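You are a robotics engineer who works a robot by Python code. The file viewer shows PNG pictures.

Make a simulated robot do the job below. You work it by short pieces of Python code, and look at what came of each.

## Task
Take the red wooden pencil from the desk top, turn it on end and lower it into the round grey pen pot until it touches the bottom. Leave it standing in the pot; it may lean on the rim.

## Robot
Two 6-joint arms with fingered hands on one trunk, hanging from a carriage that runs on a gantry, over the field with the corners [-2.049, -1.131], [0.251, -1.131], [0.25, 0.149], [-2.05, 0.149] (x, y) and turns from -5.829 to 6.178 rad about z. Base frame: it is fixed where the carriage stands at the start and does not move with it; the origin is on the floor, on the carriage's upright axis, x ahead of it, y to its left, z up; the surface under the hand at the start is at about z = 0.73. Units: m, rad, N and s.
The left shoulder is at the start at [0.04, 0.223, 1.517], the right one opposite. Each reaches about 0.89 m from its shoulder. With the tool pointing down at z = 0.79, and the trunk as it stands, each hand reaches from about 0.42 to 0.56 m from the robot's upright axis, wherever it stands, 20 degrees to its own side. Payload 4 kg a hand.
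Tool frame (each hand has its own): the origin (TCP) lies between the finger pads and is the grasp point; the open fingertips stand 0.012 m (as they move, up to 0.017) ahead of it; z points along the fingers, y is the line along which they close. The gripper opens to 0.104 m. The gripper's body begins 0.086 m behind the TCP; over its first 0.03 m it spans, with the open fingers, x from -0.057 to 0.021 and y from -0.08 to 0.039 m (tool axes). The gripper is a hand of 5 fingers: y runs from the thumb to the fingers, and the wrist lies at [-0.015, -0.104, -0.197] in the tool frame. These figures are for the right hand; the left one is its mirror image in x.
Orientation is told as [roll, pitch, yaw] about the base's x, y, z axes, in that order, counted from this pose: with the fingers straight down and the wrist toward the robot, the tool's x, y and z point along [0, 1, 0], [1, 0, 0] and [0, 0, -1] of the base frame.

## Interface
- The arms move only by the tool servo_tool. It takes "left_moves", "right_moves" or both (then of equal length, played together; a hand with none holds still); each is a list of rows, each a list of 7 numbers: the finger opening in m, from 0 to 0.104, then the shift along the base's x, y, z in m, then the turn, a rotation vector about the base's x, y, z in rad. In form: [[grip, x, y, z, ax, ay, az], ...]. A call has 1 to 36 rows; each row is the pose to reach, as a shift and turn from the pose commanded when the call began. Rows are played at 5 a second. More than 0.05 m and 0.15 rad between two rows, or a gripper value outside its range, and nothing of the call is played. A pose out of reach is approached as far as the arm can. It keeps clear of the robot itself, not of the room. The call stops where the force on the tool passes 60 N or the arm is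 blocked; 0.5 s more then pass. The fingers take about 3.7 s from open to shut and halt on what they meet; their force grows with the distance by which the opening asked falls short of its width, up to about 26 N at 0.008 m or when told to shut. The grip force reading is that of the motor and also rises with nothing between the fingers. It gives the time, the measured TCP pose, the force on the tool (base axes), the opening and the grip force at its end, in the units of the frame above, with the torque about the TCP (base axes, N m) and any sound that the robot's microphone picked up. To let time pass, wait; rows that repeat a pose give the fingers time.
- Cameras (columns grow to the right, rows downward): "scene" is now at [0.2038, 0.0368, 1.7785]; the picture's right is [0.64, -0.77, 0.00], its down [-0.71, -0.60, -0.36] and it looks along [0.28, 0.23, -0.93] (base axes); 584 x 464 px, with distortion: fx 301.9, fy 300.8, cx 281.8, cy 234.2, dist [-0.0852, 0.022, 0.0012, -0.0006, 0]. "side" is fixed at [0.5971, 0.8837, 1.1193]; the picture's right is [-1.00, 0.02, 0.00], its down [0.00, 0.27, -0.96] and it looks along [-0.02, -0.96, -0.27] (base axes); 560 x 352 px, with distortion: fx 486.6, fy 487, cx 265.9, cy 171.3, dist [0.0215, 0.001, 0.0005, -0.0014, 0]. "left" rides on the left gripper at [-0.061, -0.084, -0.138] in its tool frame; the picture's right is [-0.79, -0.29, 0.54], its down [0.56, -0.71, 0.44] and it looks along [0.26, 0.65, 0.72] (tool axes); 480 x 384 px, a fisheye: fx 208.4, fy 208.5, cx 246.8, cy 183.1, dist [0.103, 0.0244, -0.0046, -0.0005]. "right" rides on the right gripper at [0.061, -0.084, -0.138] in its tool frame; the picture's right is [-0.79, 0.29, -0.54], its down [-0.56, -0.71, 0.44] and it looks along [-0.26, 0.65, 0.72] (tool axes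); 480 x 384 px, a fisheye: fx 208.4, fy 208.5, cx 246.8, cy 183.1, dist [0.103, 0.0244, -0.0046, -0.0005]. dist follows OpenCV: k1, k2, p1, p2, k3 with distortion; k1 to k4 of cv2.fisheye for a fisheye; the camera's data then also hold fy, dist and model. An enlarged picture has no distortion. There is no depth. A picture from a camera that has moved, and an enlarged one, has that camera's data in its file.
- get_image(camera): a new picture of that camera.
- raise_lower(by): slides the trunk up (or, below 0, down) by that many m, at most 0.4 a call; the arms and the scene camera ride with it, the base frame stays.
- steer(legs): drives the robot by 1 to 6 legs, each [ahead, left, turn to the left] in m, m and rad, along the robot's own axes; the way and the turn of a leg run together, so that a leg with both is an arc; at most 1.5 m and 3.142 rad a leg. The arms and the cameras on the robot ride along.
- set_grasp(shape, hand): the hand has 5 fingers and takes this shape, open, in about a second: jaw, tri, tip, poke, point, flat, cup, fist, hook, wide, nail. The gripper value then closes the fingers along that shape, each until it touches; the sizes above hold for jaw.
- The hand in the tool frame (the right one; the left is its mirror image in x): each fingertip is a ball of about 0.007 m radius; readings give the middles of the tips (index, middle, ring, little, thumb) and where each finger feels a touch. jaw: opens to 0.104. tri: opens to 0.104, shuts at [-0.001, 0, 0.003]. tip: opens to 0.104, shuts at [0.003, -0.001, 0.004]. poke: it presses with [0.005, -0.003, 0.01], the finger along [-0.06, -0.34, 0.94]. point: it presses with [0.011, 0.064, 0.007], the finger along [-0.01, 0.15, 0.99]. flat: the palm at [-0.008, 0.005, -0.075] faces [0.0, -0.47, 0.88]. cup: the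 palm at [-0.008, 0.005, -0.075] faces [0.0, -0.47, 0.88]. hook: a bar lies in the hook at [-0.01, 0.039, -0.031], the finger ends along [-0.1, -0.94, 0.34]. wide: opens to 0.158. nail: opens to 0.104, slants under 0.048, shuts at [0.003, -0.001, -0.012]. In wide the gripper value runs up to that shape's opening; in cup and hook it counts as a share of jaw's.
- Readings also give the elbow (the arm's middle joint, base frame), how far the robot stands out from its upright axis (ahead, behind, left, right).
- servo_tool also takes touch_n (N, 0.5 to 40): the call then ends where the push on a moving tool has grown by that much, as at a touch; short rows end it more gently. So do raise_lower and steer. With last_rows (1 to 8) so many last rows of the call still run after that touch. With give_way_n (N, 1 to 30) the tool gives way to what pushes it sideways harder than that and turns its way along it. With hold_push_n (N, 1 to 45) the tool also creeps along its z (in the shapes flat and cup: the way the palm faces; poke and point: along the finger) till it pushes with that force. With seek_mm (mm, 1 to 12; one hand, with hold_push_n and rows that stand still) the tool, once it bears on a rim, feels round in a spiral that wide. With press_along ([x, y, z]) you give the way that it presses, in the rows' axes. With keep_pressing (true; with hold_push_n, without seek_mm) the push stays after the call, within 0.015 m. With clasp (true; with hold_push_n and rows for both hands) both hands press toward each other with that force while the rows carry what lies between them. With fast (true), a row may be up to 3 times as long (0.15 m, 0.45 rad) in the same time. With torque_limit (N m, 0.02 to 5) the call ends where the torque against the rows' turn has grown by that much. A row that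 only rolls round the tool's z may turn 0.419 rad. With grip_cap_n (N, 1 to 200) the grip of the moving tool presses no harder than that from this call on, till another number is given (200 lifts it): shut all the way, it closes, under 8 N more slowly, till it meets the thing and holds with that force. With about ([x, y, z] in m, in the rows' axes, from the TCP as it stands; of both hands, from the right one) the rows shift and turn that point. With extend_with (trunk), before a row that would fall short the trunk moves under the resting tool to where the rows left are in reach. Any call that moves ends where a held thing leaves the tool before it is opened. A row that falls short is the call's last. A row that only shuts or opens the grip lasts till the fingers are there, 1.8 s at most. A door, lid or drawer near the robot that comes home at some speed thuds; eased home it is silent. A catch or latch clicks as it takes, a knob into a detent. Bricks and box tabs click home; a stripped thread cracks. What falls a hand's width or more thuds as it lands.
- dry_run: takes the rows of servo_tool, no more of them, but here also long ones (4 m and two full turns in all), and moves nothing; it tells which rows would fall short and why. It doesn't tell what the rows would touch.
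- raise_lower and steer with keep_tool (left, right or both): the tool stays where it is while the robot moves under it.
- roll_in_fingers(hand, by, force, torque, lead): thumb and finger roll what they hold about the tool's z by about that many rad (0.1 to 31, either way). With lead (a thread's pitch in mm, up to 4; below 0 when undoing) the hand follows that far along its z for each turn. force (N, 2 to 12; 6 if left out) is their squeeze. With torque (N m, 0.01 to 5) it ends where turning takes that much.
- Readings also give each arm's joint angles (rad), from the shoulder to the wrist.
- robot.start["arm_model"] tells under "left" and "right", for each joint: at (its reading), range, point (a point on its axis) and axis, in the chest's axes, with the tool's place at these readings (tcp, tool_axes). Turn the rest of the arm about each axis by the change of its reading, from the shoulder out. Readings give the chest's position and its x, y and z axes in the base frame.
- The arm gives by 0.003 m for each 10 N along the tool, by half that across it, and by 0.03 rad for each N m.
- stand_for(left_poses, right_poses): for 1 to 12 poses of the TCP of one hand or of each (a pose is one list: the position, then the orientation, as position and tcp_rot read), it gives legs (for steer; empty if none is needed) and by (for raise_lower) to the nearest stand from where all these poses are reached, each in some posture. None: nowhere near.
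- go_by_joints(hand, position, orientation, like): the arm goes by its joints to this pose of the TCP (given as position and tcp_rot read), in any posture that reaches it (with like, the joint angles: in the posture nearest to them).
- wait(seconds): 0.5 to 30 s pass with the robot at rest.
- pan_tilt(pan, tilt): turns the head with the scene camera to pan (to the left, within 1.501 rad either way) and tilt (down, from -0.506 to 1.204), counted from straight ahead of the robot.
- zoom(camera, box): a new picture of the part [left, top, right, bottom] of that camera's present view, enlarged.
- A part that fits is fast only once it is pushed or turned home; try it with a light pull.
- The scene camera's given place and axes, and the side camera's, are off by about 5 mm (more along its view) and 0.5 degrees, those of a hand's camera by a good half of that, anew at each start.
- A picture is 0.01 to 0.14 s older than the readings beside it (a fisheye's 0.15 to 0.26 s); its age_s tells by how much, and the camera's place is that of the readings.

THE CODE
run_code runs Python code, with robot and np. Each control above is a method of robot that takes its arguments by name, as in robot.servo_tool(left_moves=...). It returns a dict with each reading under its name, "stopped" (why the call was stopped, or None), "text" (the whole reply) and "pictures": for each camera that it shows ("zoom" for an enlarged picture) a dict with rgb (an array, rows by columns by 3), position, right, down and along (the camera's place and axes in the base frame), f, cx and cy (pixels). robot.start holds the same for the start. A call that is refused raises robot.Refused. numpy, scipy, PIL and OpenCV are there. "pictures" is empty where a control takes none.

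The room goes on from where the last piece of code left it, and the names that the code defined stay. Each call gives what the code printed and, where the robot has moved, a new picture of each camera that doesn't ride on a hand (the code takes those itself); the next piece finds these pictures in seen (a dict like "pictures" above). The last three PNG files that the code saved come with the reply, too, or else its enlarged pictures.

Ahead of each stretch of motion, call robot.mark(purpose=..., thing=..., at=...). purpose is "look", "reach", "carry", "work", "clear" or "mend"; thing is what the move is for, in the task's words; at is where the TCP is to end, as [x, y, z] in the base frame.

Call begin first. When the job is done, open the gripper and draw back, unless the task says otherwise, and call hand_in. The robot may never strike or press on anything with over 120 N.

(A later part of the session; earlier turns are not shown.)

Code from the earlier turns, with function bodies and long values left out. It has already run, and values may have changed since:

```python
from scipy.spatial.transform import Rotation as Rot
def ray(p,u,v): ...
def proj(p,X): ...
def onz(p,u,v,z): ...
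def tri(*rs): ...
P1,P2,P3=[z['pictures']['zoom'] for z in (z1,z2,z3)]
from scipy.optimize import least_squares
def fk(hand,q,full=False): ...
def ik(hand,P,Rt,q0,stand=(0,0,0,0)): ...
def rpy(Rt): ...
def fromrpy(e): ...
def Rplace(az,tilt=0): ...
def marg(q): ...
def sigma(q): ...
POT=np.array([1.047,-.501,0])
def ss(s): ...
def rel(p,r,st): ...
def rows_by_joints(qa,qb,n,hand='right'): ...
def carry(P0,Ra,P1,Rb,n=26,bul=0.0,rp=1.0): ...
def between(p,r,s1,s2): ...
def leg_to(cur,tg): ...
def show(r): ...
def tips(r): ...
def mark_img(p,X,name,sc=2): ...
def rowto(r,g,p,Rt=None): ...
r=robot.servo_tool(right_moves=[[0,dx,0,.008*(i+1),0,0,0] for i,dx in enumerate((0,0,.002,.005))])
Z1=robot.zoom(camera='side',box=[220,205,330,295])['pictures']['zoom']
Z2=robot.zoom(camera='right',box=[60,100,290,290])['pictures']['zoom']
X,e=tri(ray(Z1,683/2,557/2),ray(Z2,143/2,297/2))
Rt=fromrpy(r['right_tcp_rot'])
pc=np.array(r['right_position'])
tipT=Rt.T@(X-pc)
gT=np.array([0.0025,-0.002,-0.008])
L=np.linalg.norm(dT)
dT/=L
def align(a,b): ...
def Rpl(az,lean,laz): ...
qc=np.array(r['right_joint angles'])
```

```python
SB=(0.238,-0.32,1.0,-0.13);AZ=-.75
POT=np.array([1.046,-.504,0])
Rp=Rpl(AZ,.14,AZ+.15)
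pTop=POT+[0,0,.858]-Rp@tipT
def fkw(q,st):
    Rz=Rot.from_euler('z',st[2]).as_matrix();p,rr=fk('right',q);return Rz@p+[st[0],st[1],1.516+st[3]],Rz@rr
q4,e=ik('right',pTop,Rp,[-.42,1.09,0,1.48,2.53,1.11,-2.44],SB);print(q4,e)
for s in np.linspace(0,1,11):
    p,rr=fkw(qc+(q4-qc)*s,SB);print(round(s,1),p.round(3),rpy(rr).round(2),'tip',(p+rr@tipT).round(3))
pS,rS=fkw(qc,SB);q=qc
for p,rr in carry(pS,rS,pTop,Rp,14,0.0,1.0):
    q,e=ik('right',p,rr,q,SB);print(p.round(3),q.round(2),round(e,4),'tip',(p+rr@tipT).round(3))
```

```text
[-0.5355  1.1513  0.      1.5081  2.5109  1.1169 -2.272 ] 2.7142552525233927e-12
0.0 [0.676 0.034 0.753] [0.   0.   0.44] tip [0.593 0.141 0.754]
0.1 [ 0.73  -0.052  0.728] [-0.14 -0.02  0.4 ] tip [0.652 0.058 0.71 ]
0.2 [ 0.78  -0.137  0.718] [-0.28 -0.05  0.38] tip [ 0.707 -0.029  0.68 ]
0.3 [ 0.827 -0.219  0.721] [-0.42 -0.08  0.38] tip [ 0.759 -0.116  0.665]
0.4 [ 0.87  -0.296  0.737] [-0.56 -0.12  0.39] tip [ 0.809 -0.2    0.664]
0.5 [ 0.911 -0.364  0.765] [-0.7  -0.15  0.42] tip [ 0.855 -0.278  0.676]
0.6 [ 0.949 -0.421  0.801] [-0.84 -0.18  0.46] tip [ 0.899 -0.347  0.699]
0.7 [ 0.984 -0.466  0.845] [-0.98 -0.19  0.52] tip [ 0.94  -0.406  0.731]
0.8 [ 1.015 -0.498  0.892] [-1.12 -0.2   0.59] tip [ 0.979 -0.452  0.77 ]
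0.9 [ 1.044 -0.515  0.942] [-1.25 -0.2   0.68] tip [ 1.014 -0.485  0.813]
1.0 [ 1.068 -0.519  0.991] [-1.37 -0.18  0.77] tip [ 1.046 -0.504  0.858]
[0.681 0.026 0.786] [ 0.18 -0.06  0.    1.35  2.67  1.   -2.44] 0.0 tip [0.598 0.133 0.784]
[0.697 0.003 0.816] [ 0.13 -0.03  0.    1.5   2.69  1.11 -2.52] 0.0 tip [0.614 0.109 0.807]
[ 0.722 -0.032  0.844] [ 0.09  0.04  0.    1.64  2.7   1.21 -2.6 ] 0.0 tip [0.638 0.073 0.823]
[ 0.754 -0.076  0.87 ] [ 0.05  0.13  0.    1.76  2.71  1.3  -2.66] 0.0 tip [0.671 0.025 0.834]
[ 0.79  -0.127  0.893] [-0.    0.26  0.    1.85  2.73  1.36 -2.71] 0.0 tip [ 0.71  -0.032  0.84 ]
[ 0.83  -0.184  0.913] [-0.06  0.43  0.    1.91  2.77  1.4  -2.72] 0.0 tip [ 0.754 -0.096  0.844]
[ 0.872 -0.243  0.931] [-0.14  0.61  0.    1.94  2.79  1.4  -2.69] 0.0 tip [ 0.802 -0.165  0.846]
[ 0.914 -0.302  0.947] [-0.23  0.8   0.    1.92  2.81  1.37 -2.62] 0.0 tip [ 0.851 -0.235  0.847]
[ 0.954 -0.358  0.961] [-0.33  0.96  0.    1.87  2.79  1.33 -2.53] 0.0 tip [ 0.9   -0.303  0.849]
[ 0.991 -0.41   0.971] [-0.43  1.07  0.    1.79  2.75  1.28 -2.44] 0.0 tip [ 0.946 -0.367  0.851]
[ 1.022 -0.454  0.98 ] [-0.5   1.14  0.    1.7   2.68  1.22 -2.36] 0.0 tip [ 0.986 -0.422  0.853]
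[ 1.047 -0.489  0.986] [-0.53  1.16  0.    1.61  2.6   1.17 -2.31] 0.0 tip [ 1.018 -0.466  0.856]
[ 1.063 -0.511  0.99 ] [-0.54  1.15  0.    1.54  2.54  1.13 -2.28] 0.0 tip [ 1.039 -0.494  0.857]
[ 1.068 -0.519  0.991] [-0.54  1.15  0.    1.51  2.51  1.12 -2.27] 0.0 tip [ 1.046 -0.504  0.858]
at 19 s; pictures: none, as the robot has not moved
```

```python
robot.mark(purpose='carry',thing='red wooden pencil to the grey pen pot',at=[float(pTop[0]),float(pTop[1]),0.866])
r=robot.steer(legs=[leg_to(r['robot x, y, heading'],SB)]);show(r)
SB=(*r['chest position'][:2],r['robot x, y, heading'][2],-0.13)
pS=np.array(r['right_position']);rS=fromrpy(r['right_tcp_rot']);q=np.array(r['right_joint angles'])
path=carry(pS,rS,pTop+[0,0,.005],Rp,24,0.025,1.0)
for p,rr in path:
    q,e=ik('right',p,rr,q,SB);print(p.round(3),q.round(2),round(e,4),'tip',(p+rr@tipT).round(3))
rows=[rowto(r,0,p,rr) for p,rr in path]
print(robot.dry_run(right_moves=rows+[rowto(r,0,pTop-[0,0,dz],Rp) for dz in (.04,.08,.11,.135)])['text'])
Z2=robot.zoom(camera='right',box=[60,100,290,290])['pictures']['zoom'];mark_img(Z2,None,'b.png')
```

```text
stopped None
clock 21.7
right_position [0.6801, 0.0298, 0.7544]
right_tcp_rot [0.002, -0.001, 0.442]
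right_ft_force [0.3, 0.2, -0.1]
right_moment [-0.02, -0.03, -0.01]
right_gripper_width 0.0029
right_gripper_force 5.2
right_fingertips [[0.0055, 0.0064, -0.0124], [-0.0106, -0.0028, -0.0572], [-0.0272, -0.0057, -0.0638], [-0.0431, -0.0086, -0.0686], [-0.0005, -0.0093, -0.014]]
right_joint angles [0.218, -0.065, 0.0, 1.187, 2.639, 0.894, -2.368]
robot x, y, heading [0.2442, -0.3235, 1.003]
chest position [0.2435, -0.3236, 1.3866]
left_position [0.2203, 0.299, 0.8389]
['right_touch: [[0.0026, 0.0015, -0.0081], -, -, -, [0.0019, -0.005, -0.0095]]']
[0.682 0.027 0.774] [ 0.19 -0.06  0.    1.29  2.66  0.96 -2.42] 0.0 tip [0.599 0.134 0.774]
[0.689 0.02  0.793] [ 0.17 -0.05  0.    1.38  2.68  1.02 -2.46] 0.0 tip [0.606 0.127 0.79 ]
[0.7   0.009 0.811] [ 0.15 -0.03  0.    1.46  2.69  1.09 -2.5 ] 0.0 tip [0.616 0.115 0.803]
[ 0.714 -0.007  0.828] [ 0.13 -0.    0.    1.54  2.7   1.15 -2.55] 0.0 tip [0.631 0.099 0.815]
[ 0.732 -0.026  0.845] [ 0.12  0.04  0.    1.61  2.71  1.2  -2.59] 0.0 tip [0.648 0.078 0.824]
[ 0.752 -0.048  0.86 ] [ 0.1   0.09  0.    1.67  2.71  1.26 -2.63] 0.0 tip [0.668 0.054 0.832]
[ 0.773 -0.074  0.875] [ 0.08  0.15  0.    1.73  2.72  1.3  -2.67] 0.0 tip [0.69  0.027 0.837]
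[ 0.796 -0.101  0.889] [ 0.06  0.23  0.    1.78  2.74  1.34 -2.7 ] 0.0 tip [ 0.715 -0.004  0.842]
[ 0.821 -0.131  0.902] [ 0.04  0.31  0.    1.82  2.75  1.37 -2.72] 0.0 tip [ 0.741 -0.038  0.845]
[ 0.845 -0.163  0.914] [ 0.01  0.4   0.    1.85  2.77  1.38 -2.73] 0.0 tip [ 0.768 -0.074  0.847]
[ 0.87  -0.196  0.925] [-0.03  0.5   0.    1.87  2.79  1.39 -2.73] 0.0 tip [ 0.796 -0.112  0.849]
[ 0.895 -0.23   0.935] [-0.07  0.6   0.    1.88  2.8   1.38 -2.72] 0.0 tip [ 0.824 -0.152  0.85 ]
[ 0.919 -0.265  0.945] [-0.12  0.71  0.    1.88  2.81  1.37 -2.69] 0.0 tip [ 0.853 -0.193  0.851]
[ 0.942 -0.299  0.954] [-0.18  0.8   0.    1.87  2.81  1.35 -2.65] 0.0 tip [ 0.88  -0.235  0.852]
[ 0.963 -0.333  0.962] [-0.24  0.9   0.    1.85  2.8   1.32 -2.6 ] 0.0 tip [ 0.907 -0.275  0.853]
[ 0.983 -0.366  0.969] [-0.31  0.98  0.    1.82  2.78  1.3  -2.55] 0.0 tip [ 0.933 -0.315  0.854]
[ 1.002 -0.397  0.975] [-0.37  1.05  0.    1.78  2.76  1.27 -2.49] 0.0 tip [ 0.957 -0.353  0.855]
[ 1.019 -0.426  0.981] [-0.43  1.1   0.    1.74  2.72  1.24 -2.43] 0.0 tip [ 0.978 -0.389  0.857]
[ 1.033 -0.452  0.985] [-0.48  1.14  0.    1.69  2.68  1.22 -2.38] 0.0 tip [ 0.998 -0.421  0.858]
[ 1.045 -0.475  0.989] [-0.52  1.16  0.    1.65  2.64  1.2  -2.34] 0.0 tip [ 1.014 -0.449  0.86 ]
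[ 1.055 -0.493  0.992] [-0.54  1.17  0.    1.61  2.6   1.18 -2.3 ] 0.0 tip [ 1.028 -0.472  0.861]
[ 1.062 -0.507  0.994] [-0.56  1.18  0.    1.58  2.57  1.17 -2.28] 0.0 tip [ 1.038 -0.489  0.862]
[ 1.067 -0.516  0.995] [-0.57  1.18  0.    1.55  2.55  1.16 -2.27] 0.0 tip [ 1.044 -0.5    0.863]
[ 1.068 -0.519  0.996] [-0.57  1.18  0.    1.54  2.54  1.16 -2.26] 0.0 tip [ 1.046 -0.504  0.863]
every row is in reach
right fingertips at the last pose, as now bent (base frame): [[1.064, -0.505, 0.853], [1.026, -0.485, 0.876], [1.02, -0.486, 0.893], [1.014, -0.489, 0.909], [1.051, -0.516, 0.857]]
at 22 s; pictures: scene, side, b.png
```

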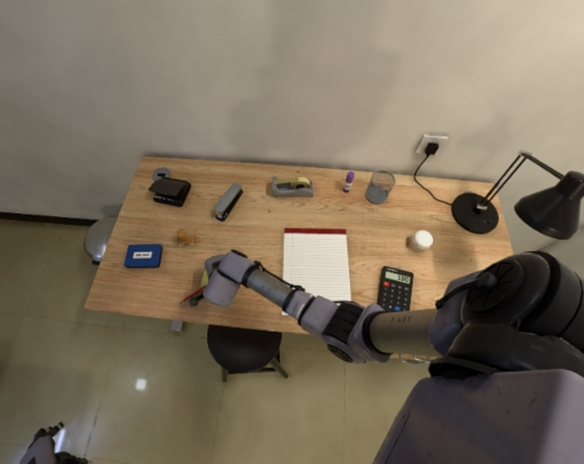

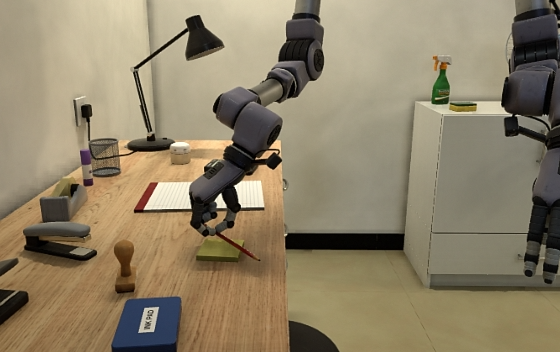

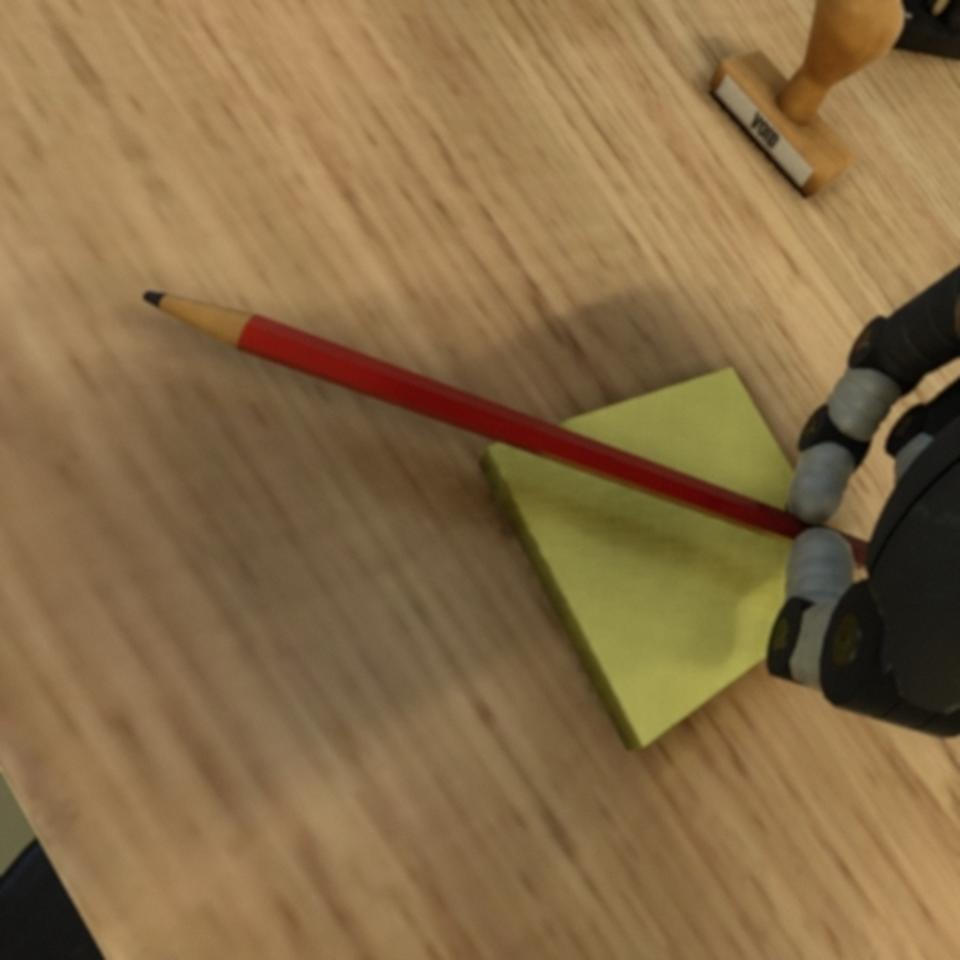

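```python
Z3b=robot.zoom(camera='scene',box=[335,150,425,222])['pictures']['zoom']
r=robot.servo_tool(right_moves=rows);show(r)
Z1=robot.zoom(camera='side',box=[20,60,220,190])['pictures']['zoom']
R2=robot.get_image(camera='right')['pictures']['right']
Z3=robot.zoom(camera='scene',box=[330,115,450,210])['pictures']['zoom']
tw=np.array(r['right_position'])+fromrpy(r['right_tcp_rot'])@tipT
M=[tw,POT+[0,0,.73],POT+[0,0,.827]]
mark_img(Z1,M,'a.png');mark_img(R2,M,'b.png');mark_img(Z3,M,'c.png')
```

```text
stopped None
clock 26.9
right_position [1.0692, -0.5197, 0.9958]
right_tcp_rot [-1.369, -0.179, 0.767]
right_ft_force [0.5, 0.3, 0.3]
right_moment [0.02, -0.03, -0.01]
right_gripper_width 0.0024
right_gripper_force 4.5
right_fingertips [[0.0055, 0.0064, -0.0124], [-0.0106, -0.0028, -0.0572], [-0.0272, -0.0057, -0.0638], [-0.0431, -0.0086, -0.0686], [-0.0005, -0.0093, -0.014]]
right_joint angles [-0.55, 1.168, 0.0, 1.534, 2.538, 1.145, -2.276]
robot x, y, heading [0.2446, -0.3238, 1.003]
chest position [0.2438, -0.3238, 1.3866]
left_position [0.2205, 0.2989, 0.839]
['right_touch: [[0.0035, 0.0009, -0.0069], -, -, -, [0.0021, -0.0049, -0.0084]]']
at 27 s; pictures: scene, side, a.png, b.png, c.png
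```

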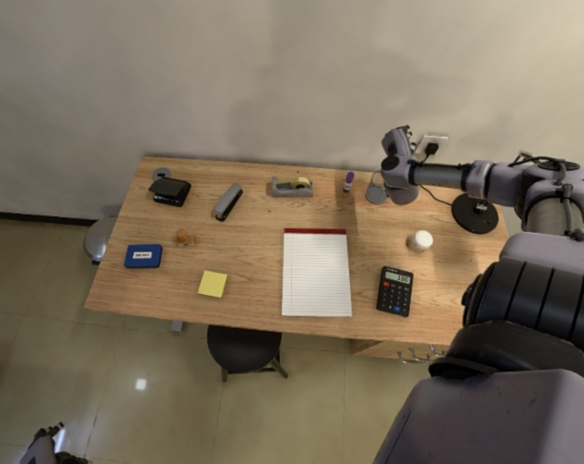

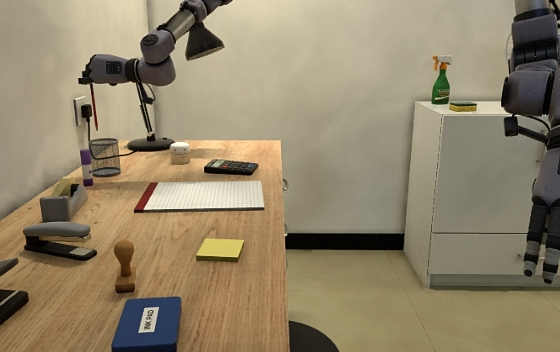

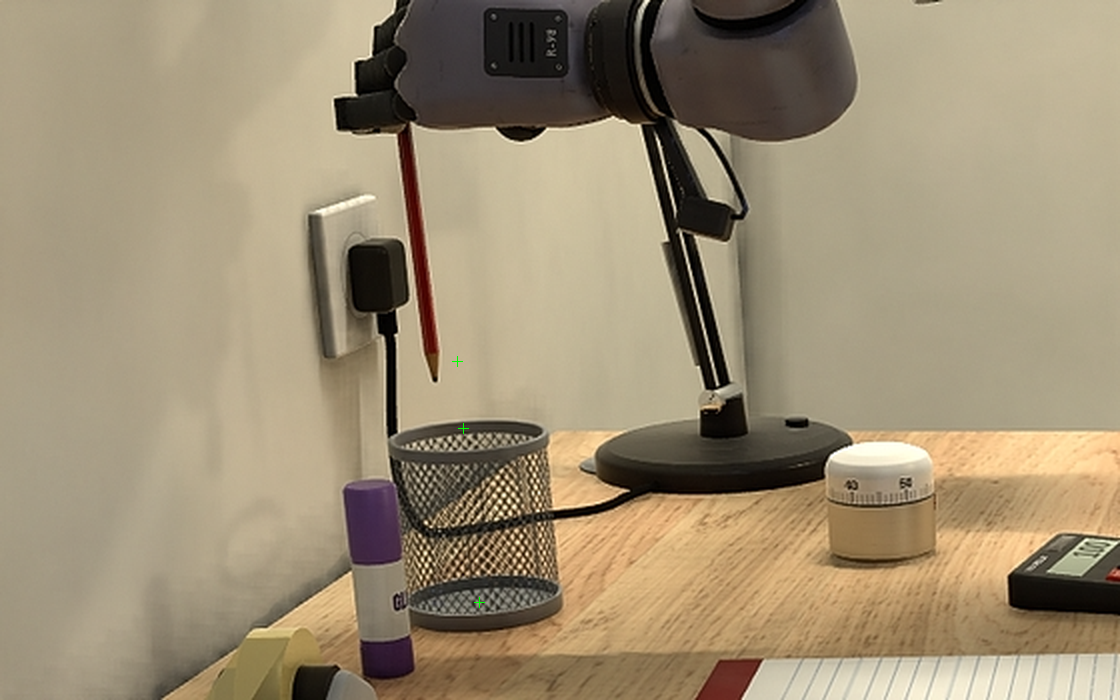

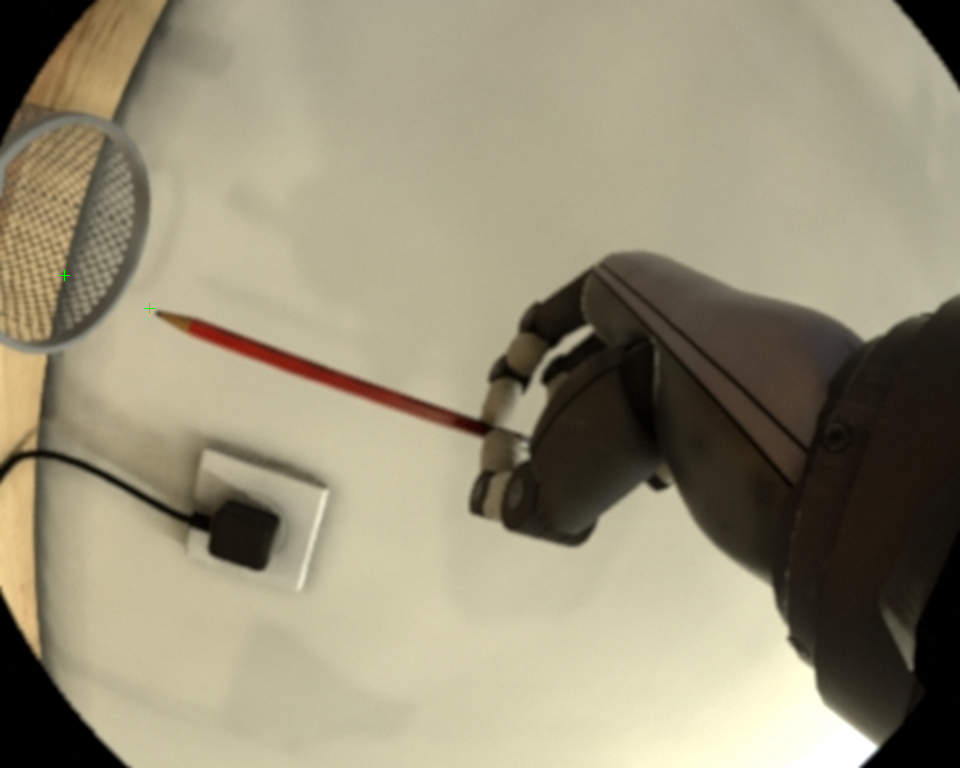

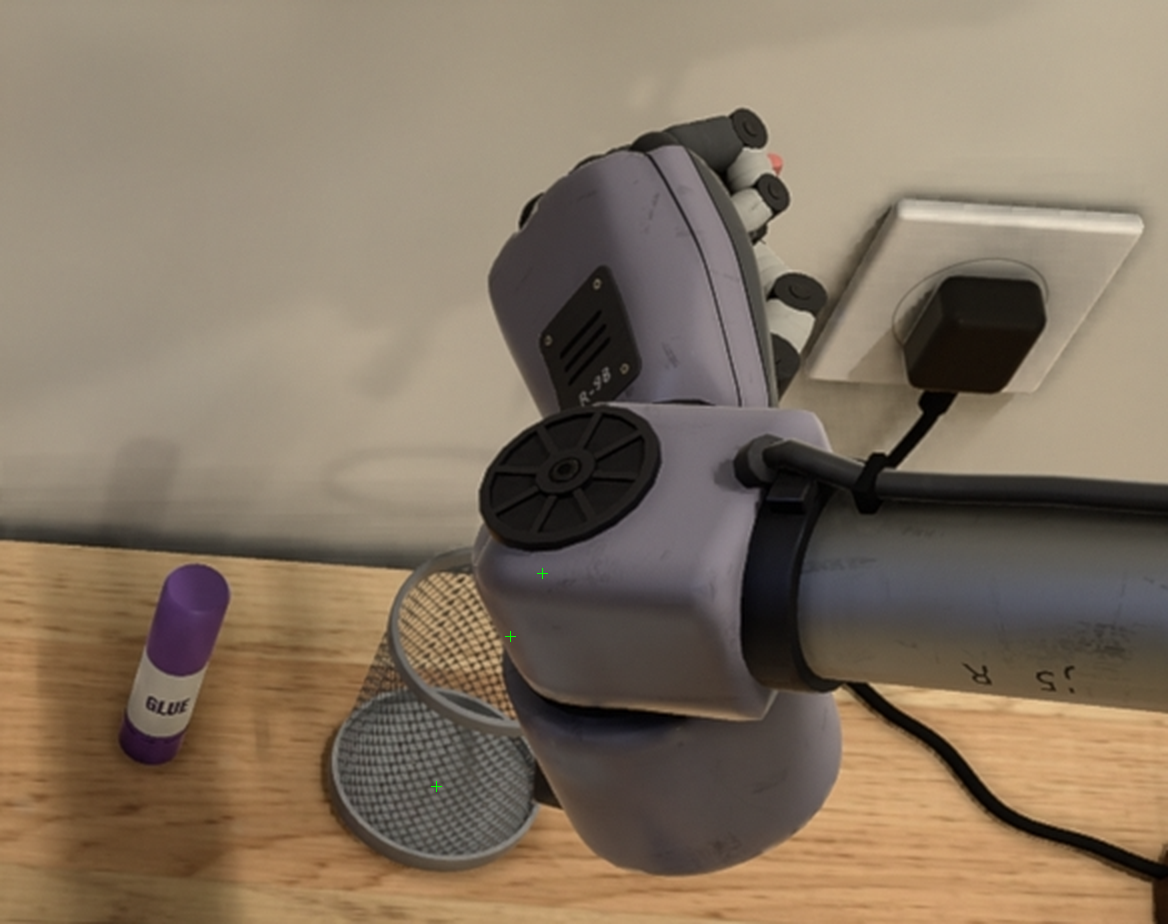

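```python
tp,e=tri(ray(Z1,435.5/2,382/2),ray(R2,156/2,313/2));print('tip',tp,e)
rimR=[(0,152),(35,122),(75,113),(115,124),(141,158),(150,205),(140,265),(112,315),(75,344),(38,353),(0,345)]
def resid(x):
    c=x[:3];rad=x[3];out=[]
    th=np.linspace(0,2*np.pi,1440);C=c+rad*np.stack([np.cos(th),np.sin(th),0*th],1)
    for cam,pts in ((R2,rimR),(Z1,[(388,441),(550,432),(470,420)])):
        for u,v in pts:
            o,d=ray(cam,u/2,v/2);out.append(np.linalg.norm(np.cross(C-o,d),axis=1).min())
    return out
s=least_squares(resid,[1.046,-.5,.825,.042],diff_step=1e-3);print(s.x,np.round(s.fun,4))
rimS=[(447,338),(702,348),(570,251)]
print('scene rim', tri(ray(Z1,469/2,436/2),ray(P2,368,222)))
print('cam bottom',[ (lambda o,d:o+d*(-.46-o[1])/d[1])(*ray(Z1,u/2,v/2)) for u,v in ((725,241),(790,141))], 'thumb/index bottom',[(lambda o,d:o+d*(y-o[1])/d[1])(*ray(Z1,u/2,v/2)) for u,v,y in ((520,141,-.52),(370,133,-.49),(450,129,-.44))])
print('plug',tri(ray(Z1,378/2,275/2),ray(R2,243/2,535/2),ray(Z3,975/2,335/2)))
mark_img(Z3b,[s.x[:3]],'c.png')
```

```text
tip [ 1.0619 -0.5099  0.8533] [0.003, 0.003]
[ 1.0435 -0.4915  0.8279  0.0416] [0.0013 0.0007 0.0009 0.0002 0.0003 0.001  0.0017 0.0014 0.0002 0.0017
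 0.0015 0.0012 0.0049 0.0026]
scene rim (array([ 1.0457, -0.5007,  0.8257]), [0.0044, 0.0044])
cam bottom [array([ 0.89  , -0.46  ,  0.9329]), array([ 0.8541, -0.46  ,  0.9834])] thumb/index bottom [array([ 1.0074, -0.52  ,  0.9775]), array([ 1.0751, -0.49  ,  0.9848]), array([ 1.0181, -0.44  ,  0.9916])]
plug (array([ 1.1414, -0.6576,  0.8881]), [0.0047, 0.0069, 0.005])
at 27 s; pictures: c.png
```

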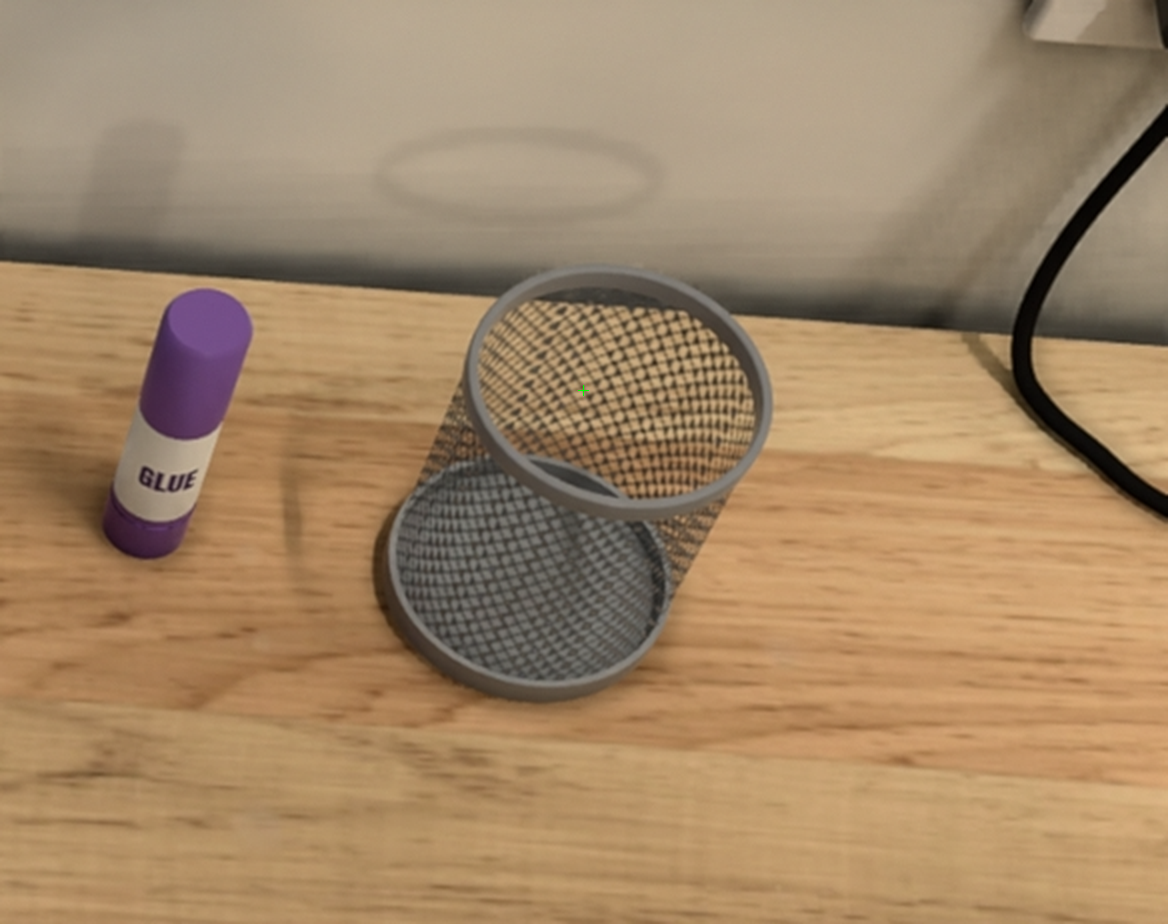

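```python
pS=np.array(r['right_position']);rS=fromrpy(r['right_tcp_rot']);q=np.array(r['right_joint angles'])
tipT=rS.T@(tp-pS);print(tipT)
tgt=np.array([1.042,-.494,tp[2]-.104])
rv=0.07*np.array([-np.sin(AZ),np.cos(AZ),0])
rows=[];n=12
for i in range(1,n+1):
    s_=i/n;rr=Rot.from_rotvec(rv*ss(s_)).as_matrix()@rS
    t=tp+(tgt-tp)*ss(s_*2);t[2]=tp[2]+(tgt[2]-tp[2])*ss(s_)
    p=t-rr@tipT;rows.append(rowto(r,0,p,rr))
q,e=ik('right',p-[0,0,.02],rr,[-.1,.7,0,1,1.9,.8,-2.2],SB);print(p,q,e,sigma(q))
d=robot.dry_run(right_moves=rows+[rowto(r,0,p-[0,0,.025],rr)])['text'];print(d)
if d.startswith('every'):
    robot.mark(purpose='carry',thing='red wooden pencil into the grey pen pot',at=[float(p[0]),float(p[1]),float(p[2]-.015)])
    r=robot.servo_tool(right_moves=rows);show(r)
    Z1=robot.zoom(camera='side',box=[50,100,180,185])['pictures']['zoom']
    R3=robot.get_image(camera='right')['pictures']['right']
    Z2=robot.zoom(camera='right',box=[30,90,170,230])['pictures']['zoom']
    mark_img(Z1,None,'a.png');mark_img(R3,None,'b.png');mark_img(Z2,None,'c.png')
```

```text
[ 0.1401 -0.0239  0.0163]
[ 1.0566 -0.5106  0.8906] [-0.2428  0.7734  0.      1.1658  2.1372  0.8652 -2.2404] 2.4672879177749045e-13 0.07515566723628994
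every row is in reach
right fingertips at the last pose, as now bent (base frame): [[1.051, -0.496, 0.864], [1.014, -0.477, 0.889], [1.009, -0.479, 0.907], [1.004, -0.482, 0.923], [1.039, -0.507, 0.867]]
stopped None
clock 29.7
right_position [1.0562, -0.5094, 0.8899]
right_tcp_rot [-1.303, -0.178, 0.76]
right_ft_force [-0.6, 0.1, -0.6]
right_moment [0.0, 0.01, 0.01]
right_gripper_width 0.0024
right_gripper_force 4.6
right_fingertips [[0.0055, 0.0064, -0.0124], [-0.0106, -0.0028, -0.0572], [-0.0272, -0.0057, -0.0638], [-0.0431, -0.0086, -0.0686], [0.0002, -0.0108, -0.0134]]
right_joint angles [-0.293, 0.822, 0.0, 1.25, 2.213, 0.904, -2.276]
robot x, y, heading [0.2446, -0.3238, 1.003]
chest position [0.2439, -0.3238, 1.3866]
left_position [0.2207, 0.2989, 0.839]
['right_touch: [[0.0032, 0.0008, -0.0072], -, -, -, [0.0023, -0.0046, -0.0091]]']
at 30 s; pictures: scene, side, a.png, b.png, c.png
```

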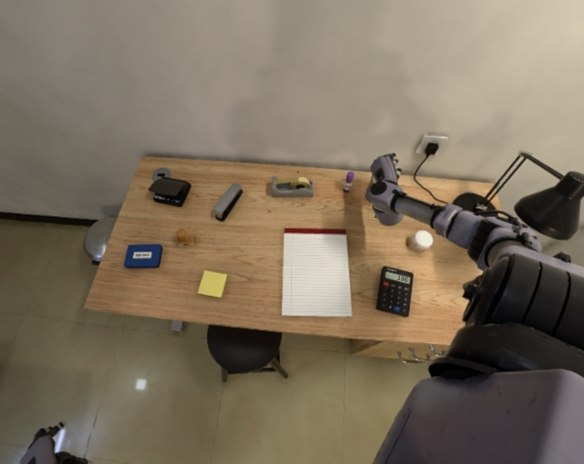

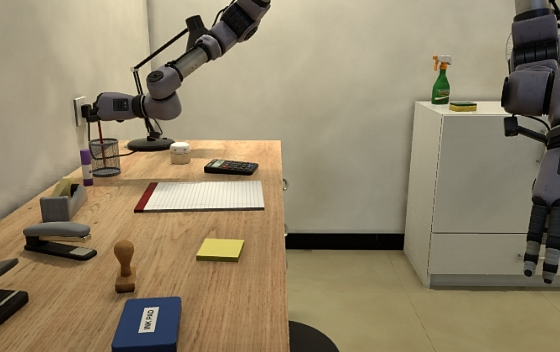

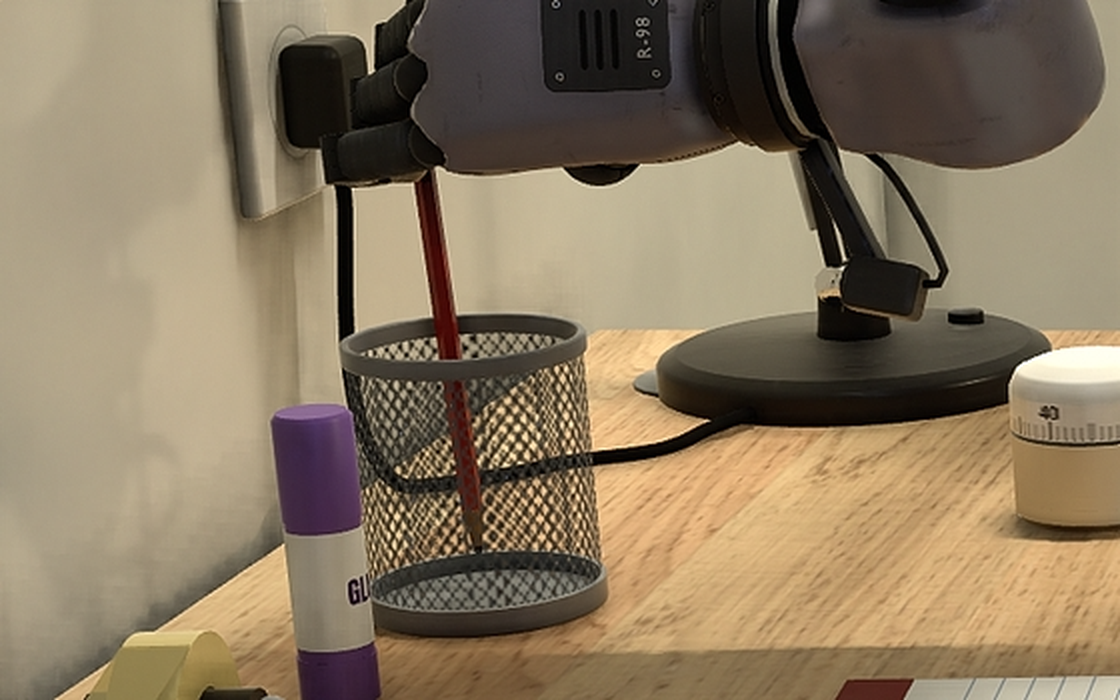

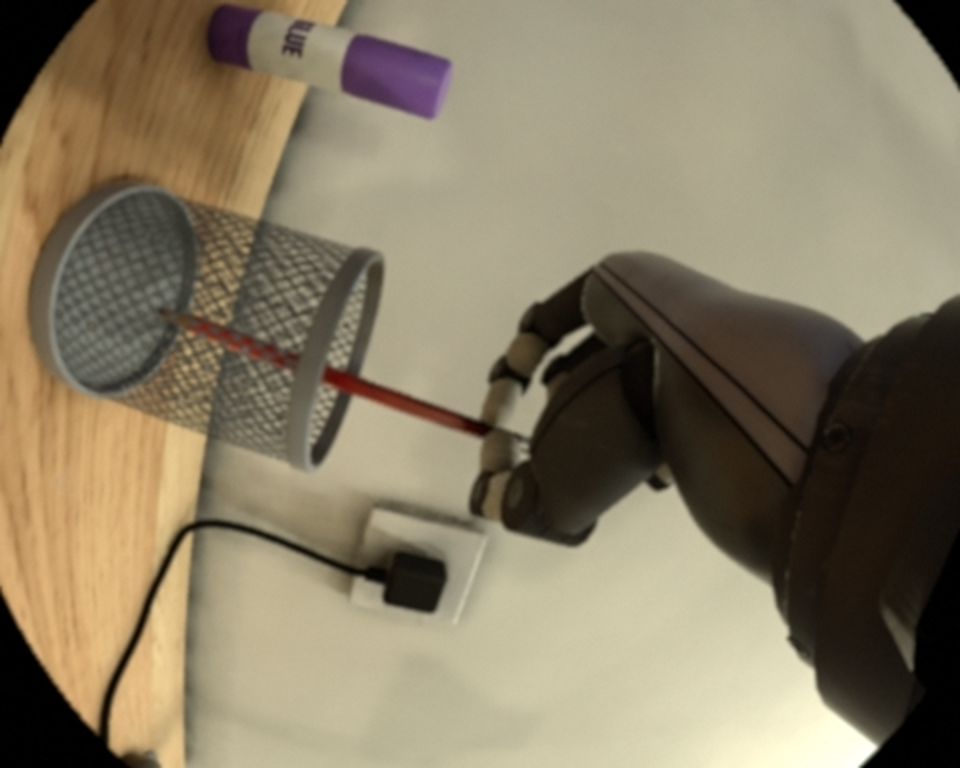

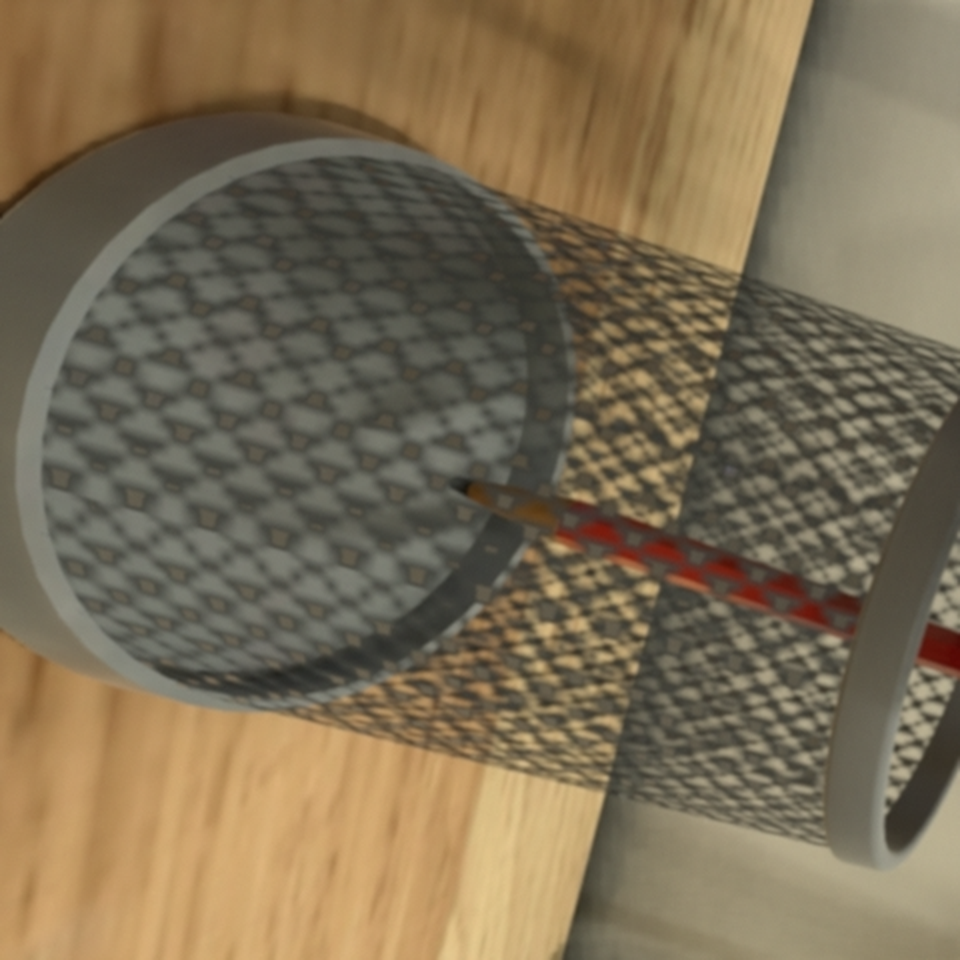

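```python
dz=[.003,.006,.0085,.0105,.012,.0135,.015,.0165,.018,.0195,.021]
r=robot.servo_tool(right_moves=[[0,0,0,-d,0,0,0] for d in dz],touch_n=1.0);show(r)
Z1=robot.zoom(camera='side',box=[50,100,180,185])['pictures']['zoom']
R3=robot.get_image(camera='right')['pictures']['right']
Z2=robot.zoom(camera='right',box=[30,90,170,230])['pictures']['zoom']
mark_img(Z1,None,'a.png');mark_img(R3,None,'b.png');mark_img(Z2,None,'c.png')
```

```text
stopped stopped in row 11 (right hand): the force on the tool changed by as much as was asked; the commanded pose now lies on the row's line, as far along as the tool got
clock 32.3
right_position [1.0558, -0.51, 0.872]
right_tcp_rot [-1.303, -0.178, 0.76]
right_ft_force [-0.4, -0.5, 0.9]
right_moment [0.05, 0.03, -0.02]
right_gripper_width 0.0024
right_gripper_force 5.3
right_fingertips [[0.0055, 0.0064, -0.0124], [-0.0106, -0.0028, -0.0572], [-0.0272, -0.0057, -0.0638], [-0.0431, -0.0086, -0.0686], [0.0002, -0.0108, -0.0134]]
right_joint angles [-0.237, 0.77, 0.0, 1.164, 2.126, 0.862, -2.239]
robot x, y, heading [0.2446, -0.3238, 1.003]
chest position [0.2439, -0.3238, 1.3865]
left_position [0.2207, 0.2989, 0.839]
['right_touch: [[0.003, 0.0003, -0.0066], -, -, -, [0.003, -0.0042, -0.0091]]']
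at 32 s; pictures: scene, side, a.png, b.png, c.png
```

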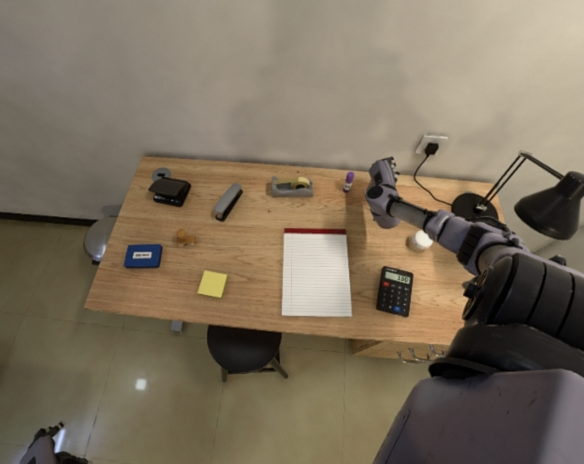

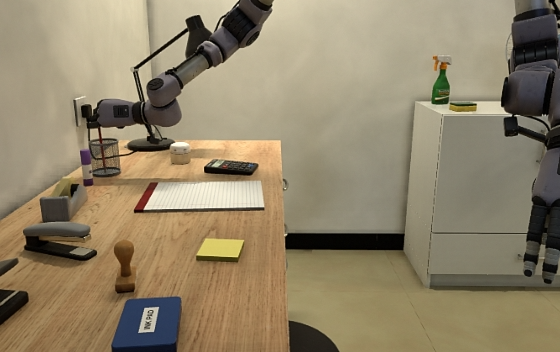

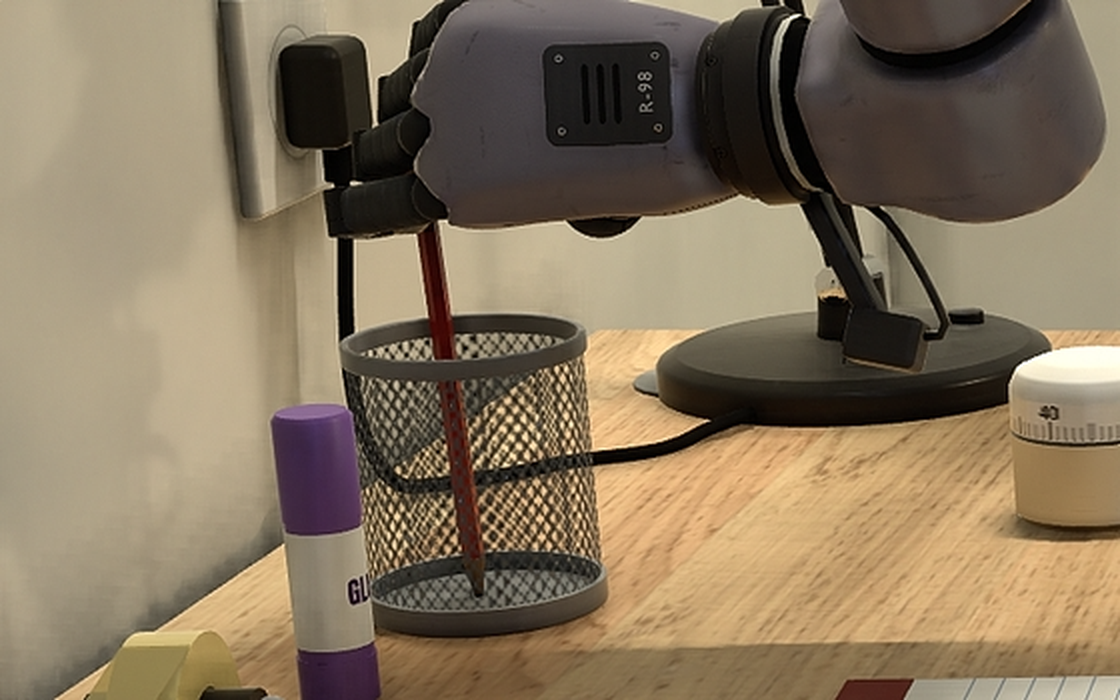

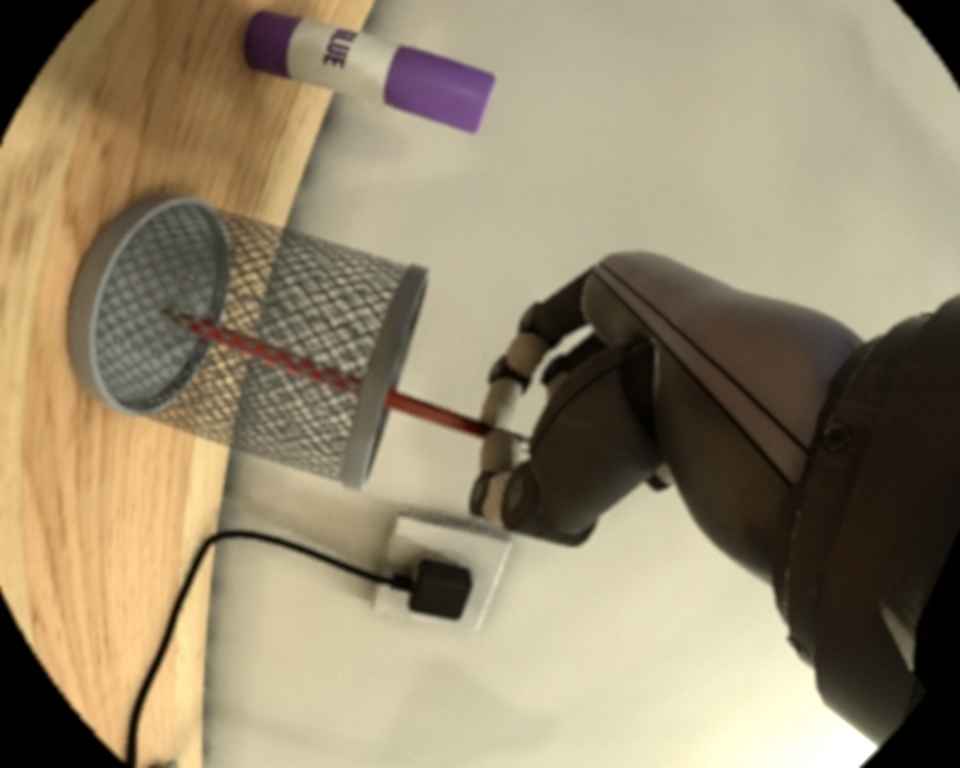

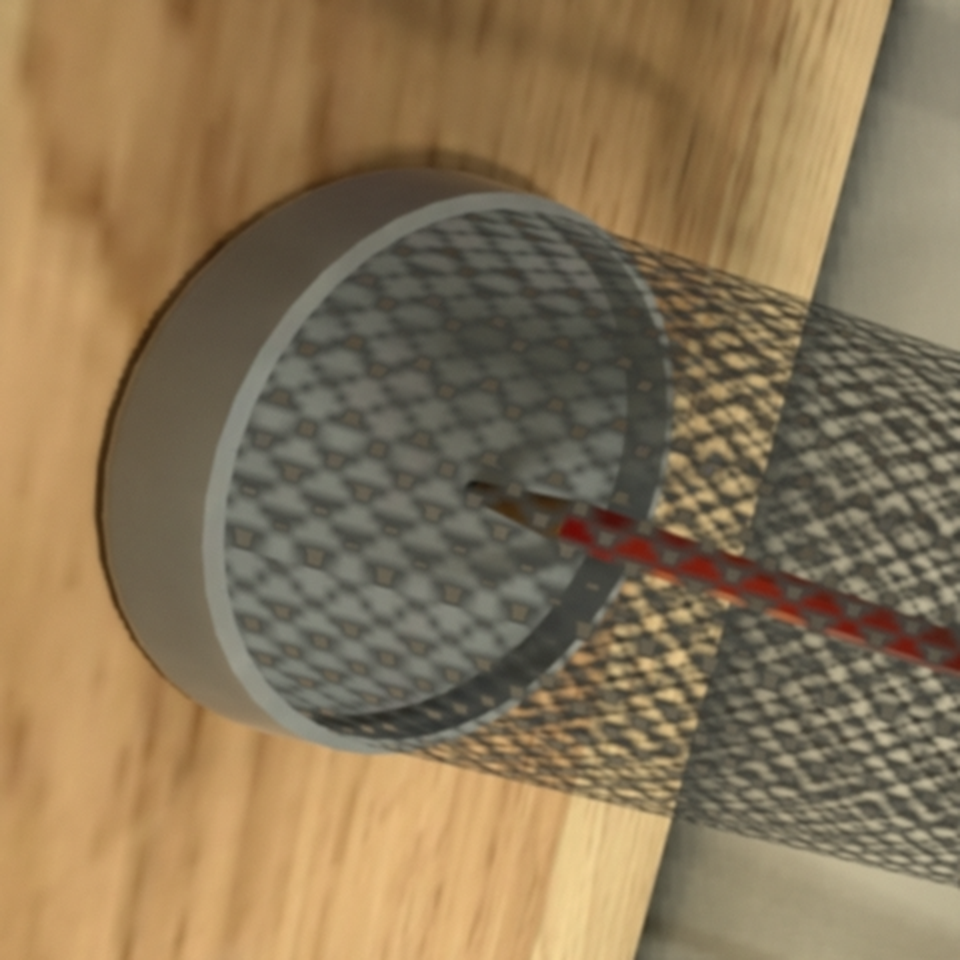

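```python
pS=np.array(r['right_position']);back=np.array([-.15,.13,.07])
rows=[[g,0,0,0,0,0,0] for g in (.008,.014,.02,.026,.032)]
n=11
for i in range(1,n+1):
    rows.append([.032+(.095-.032)*i/n,*[float(x) for x in back*ss(i/n)],0,0,0])
d=robot.dry_run(right_moves=rows)['text'];print(d)
if d.startswith('every'):
    robot.mark(purpose='clear',thing='red wooden pencil in the grey pen pot',at=[float(x) for x in pS+back])
    r=robot.servo_tool(right_moves=rows);show(r)
    Z1=robot.zoom(camera='side',box=[50,100,180,185])['pictures']['zoom']
    R3=robot.get_image(camera='right')['pictures']['right']
    Z3=robot.zoom(camera='scene',box=[335,145,430,220])['pictures']['zoom']
    mark_img(Z1,None,'a.png');mark_img(R3,None,'b.png');mark_img(Z3,None,'c.png')
```

```text
every row is in reach
right fingertips at the last pose, as now bent (base frame): [[0.901, -0.366, 0.941], [0.864, -0.347, 0.967], [0.859, -0.349, 0.984], [0.854, -0.352, 1.0], [0.889, -0.378, 0.944]]
stopped None
clock 37.4
right_position [0.907, -0.3785, 0.9422]
right_tcp_rot [-1.303, -0.176, 0.76]
right_ft_force [0.8, -0.1, 0.4]
right_moment [0.04, 0.03, 0.02]
right_gripper_width 0.0911
right_gripper_force 0.1
right_fingertips [[0.0096, 0.0532, 0.004], [-0.0096, -0.0042, -0.0472], [-0.0259, -0.0064, -0.0557], [-0.0415, -0.0103, -0.0619], [0.0001, -0.0561, 0.0027]]
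right_joint angles [-0.417, 0.63, 0.0, 1.904, 2.217, 1.311, -2.717]
robot x, y, heading [0.2446, -0.3238, 1.003]
chest position [0.2438, -0.3238, 1.3866]
left_position [0.2206, 0.2989, 0.839]
[]
at 37 s; pictures: scene, side, a.png, b.png, c.png
```

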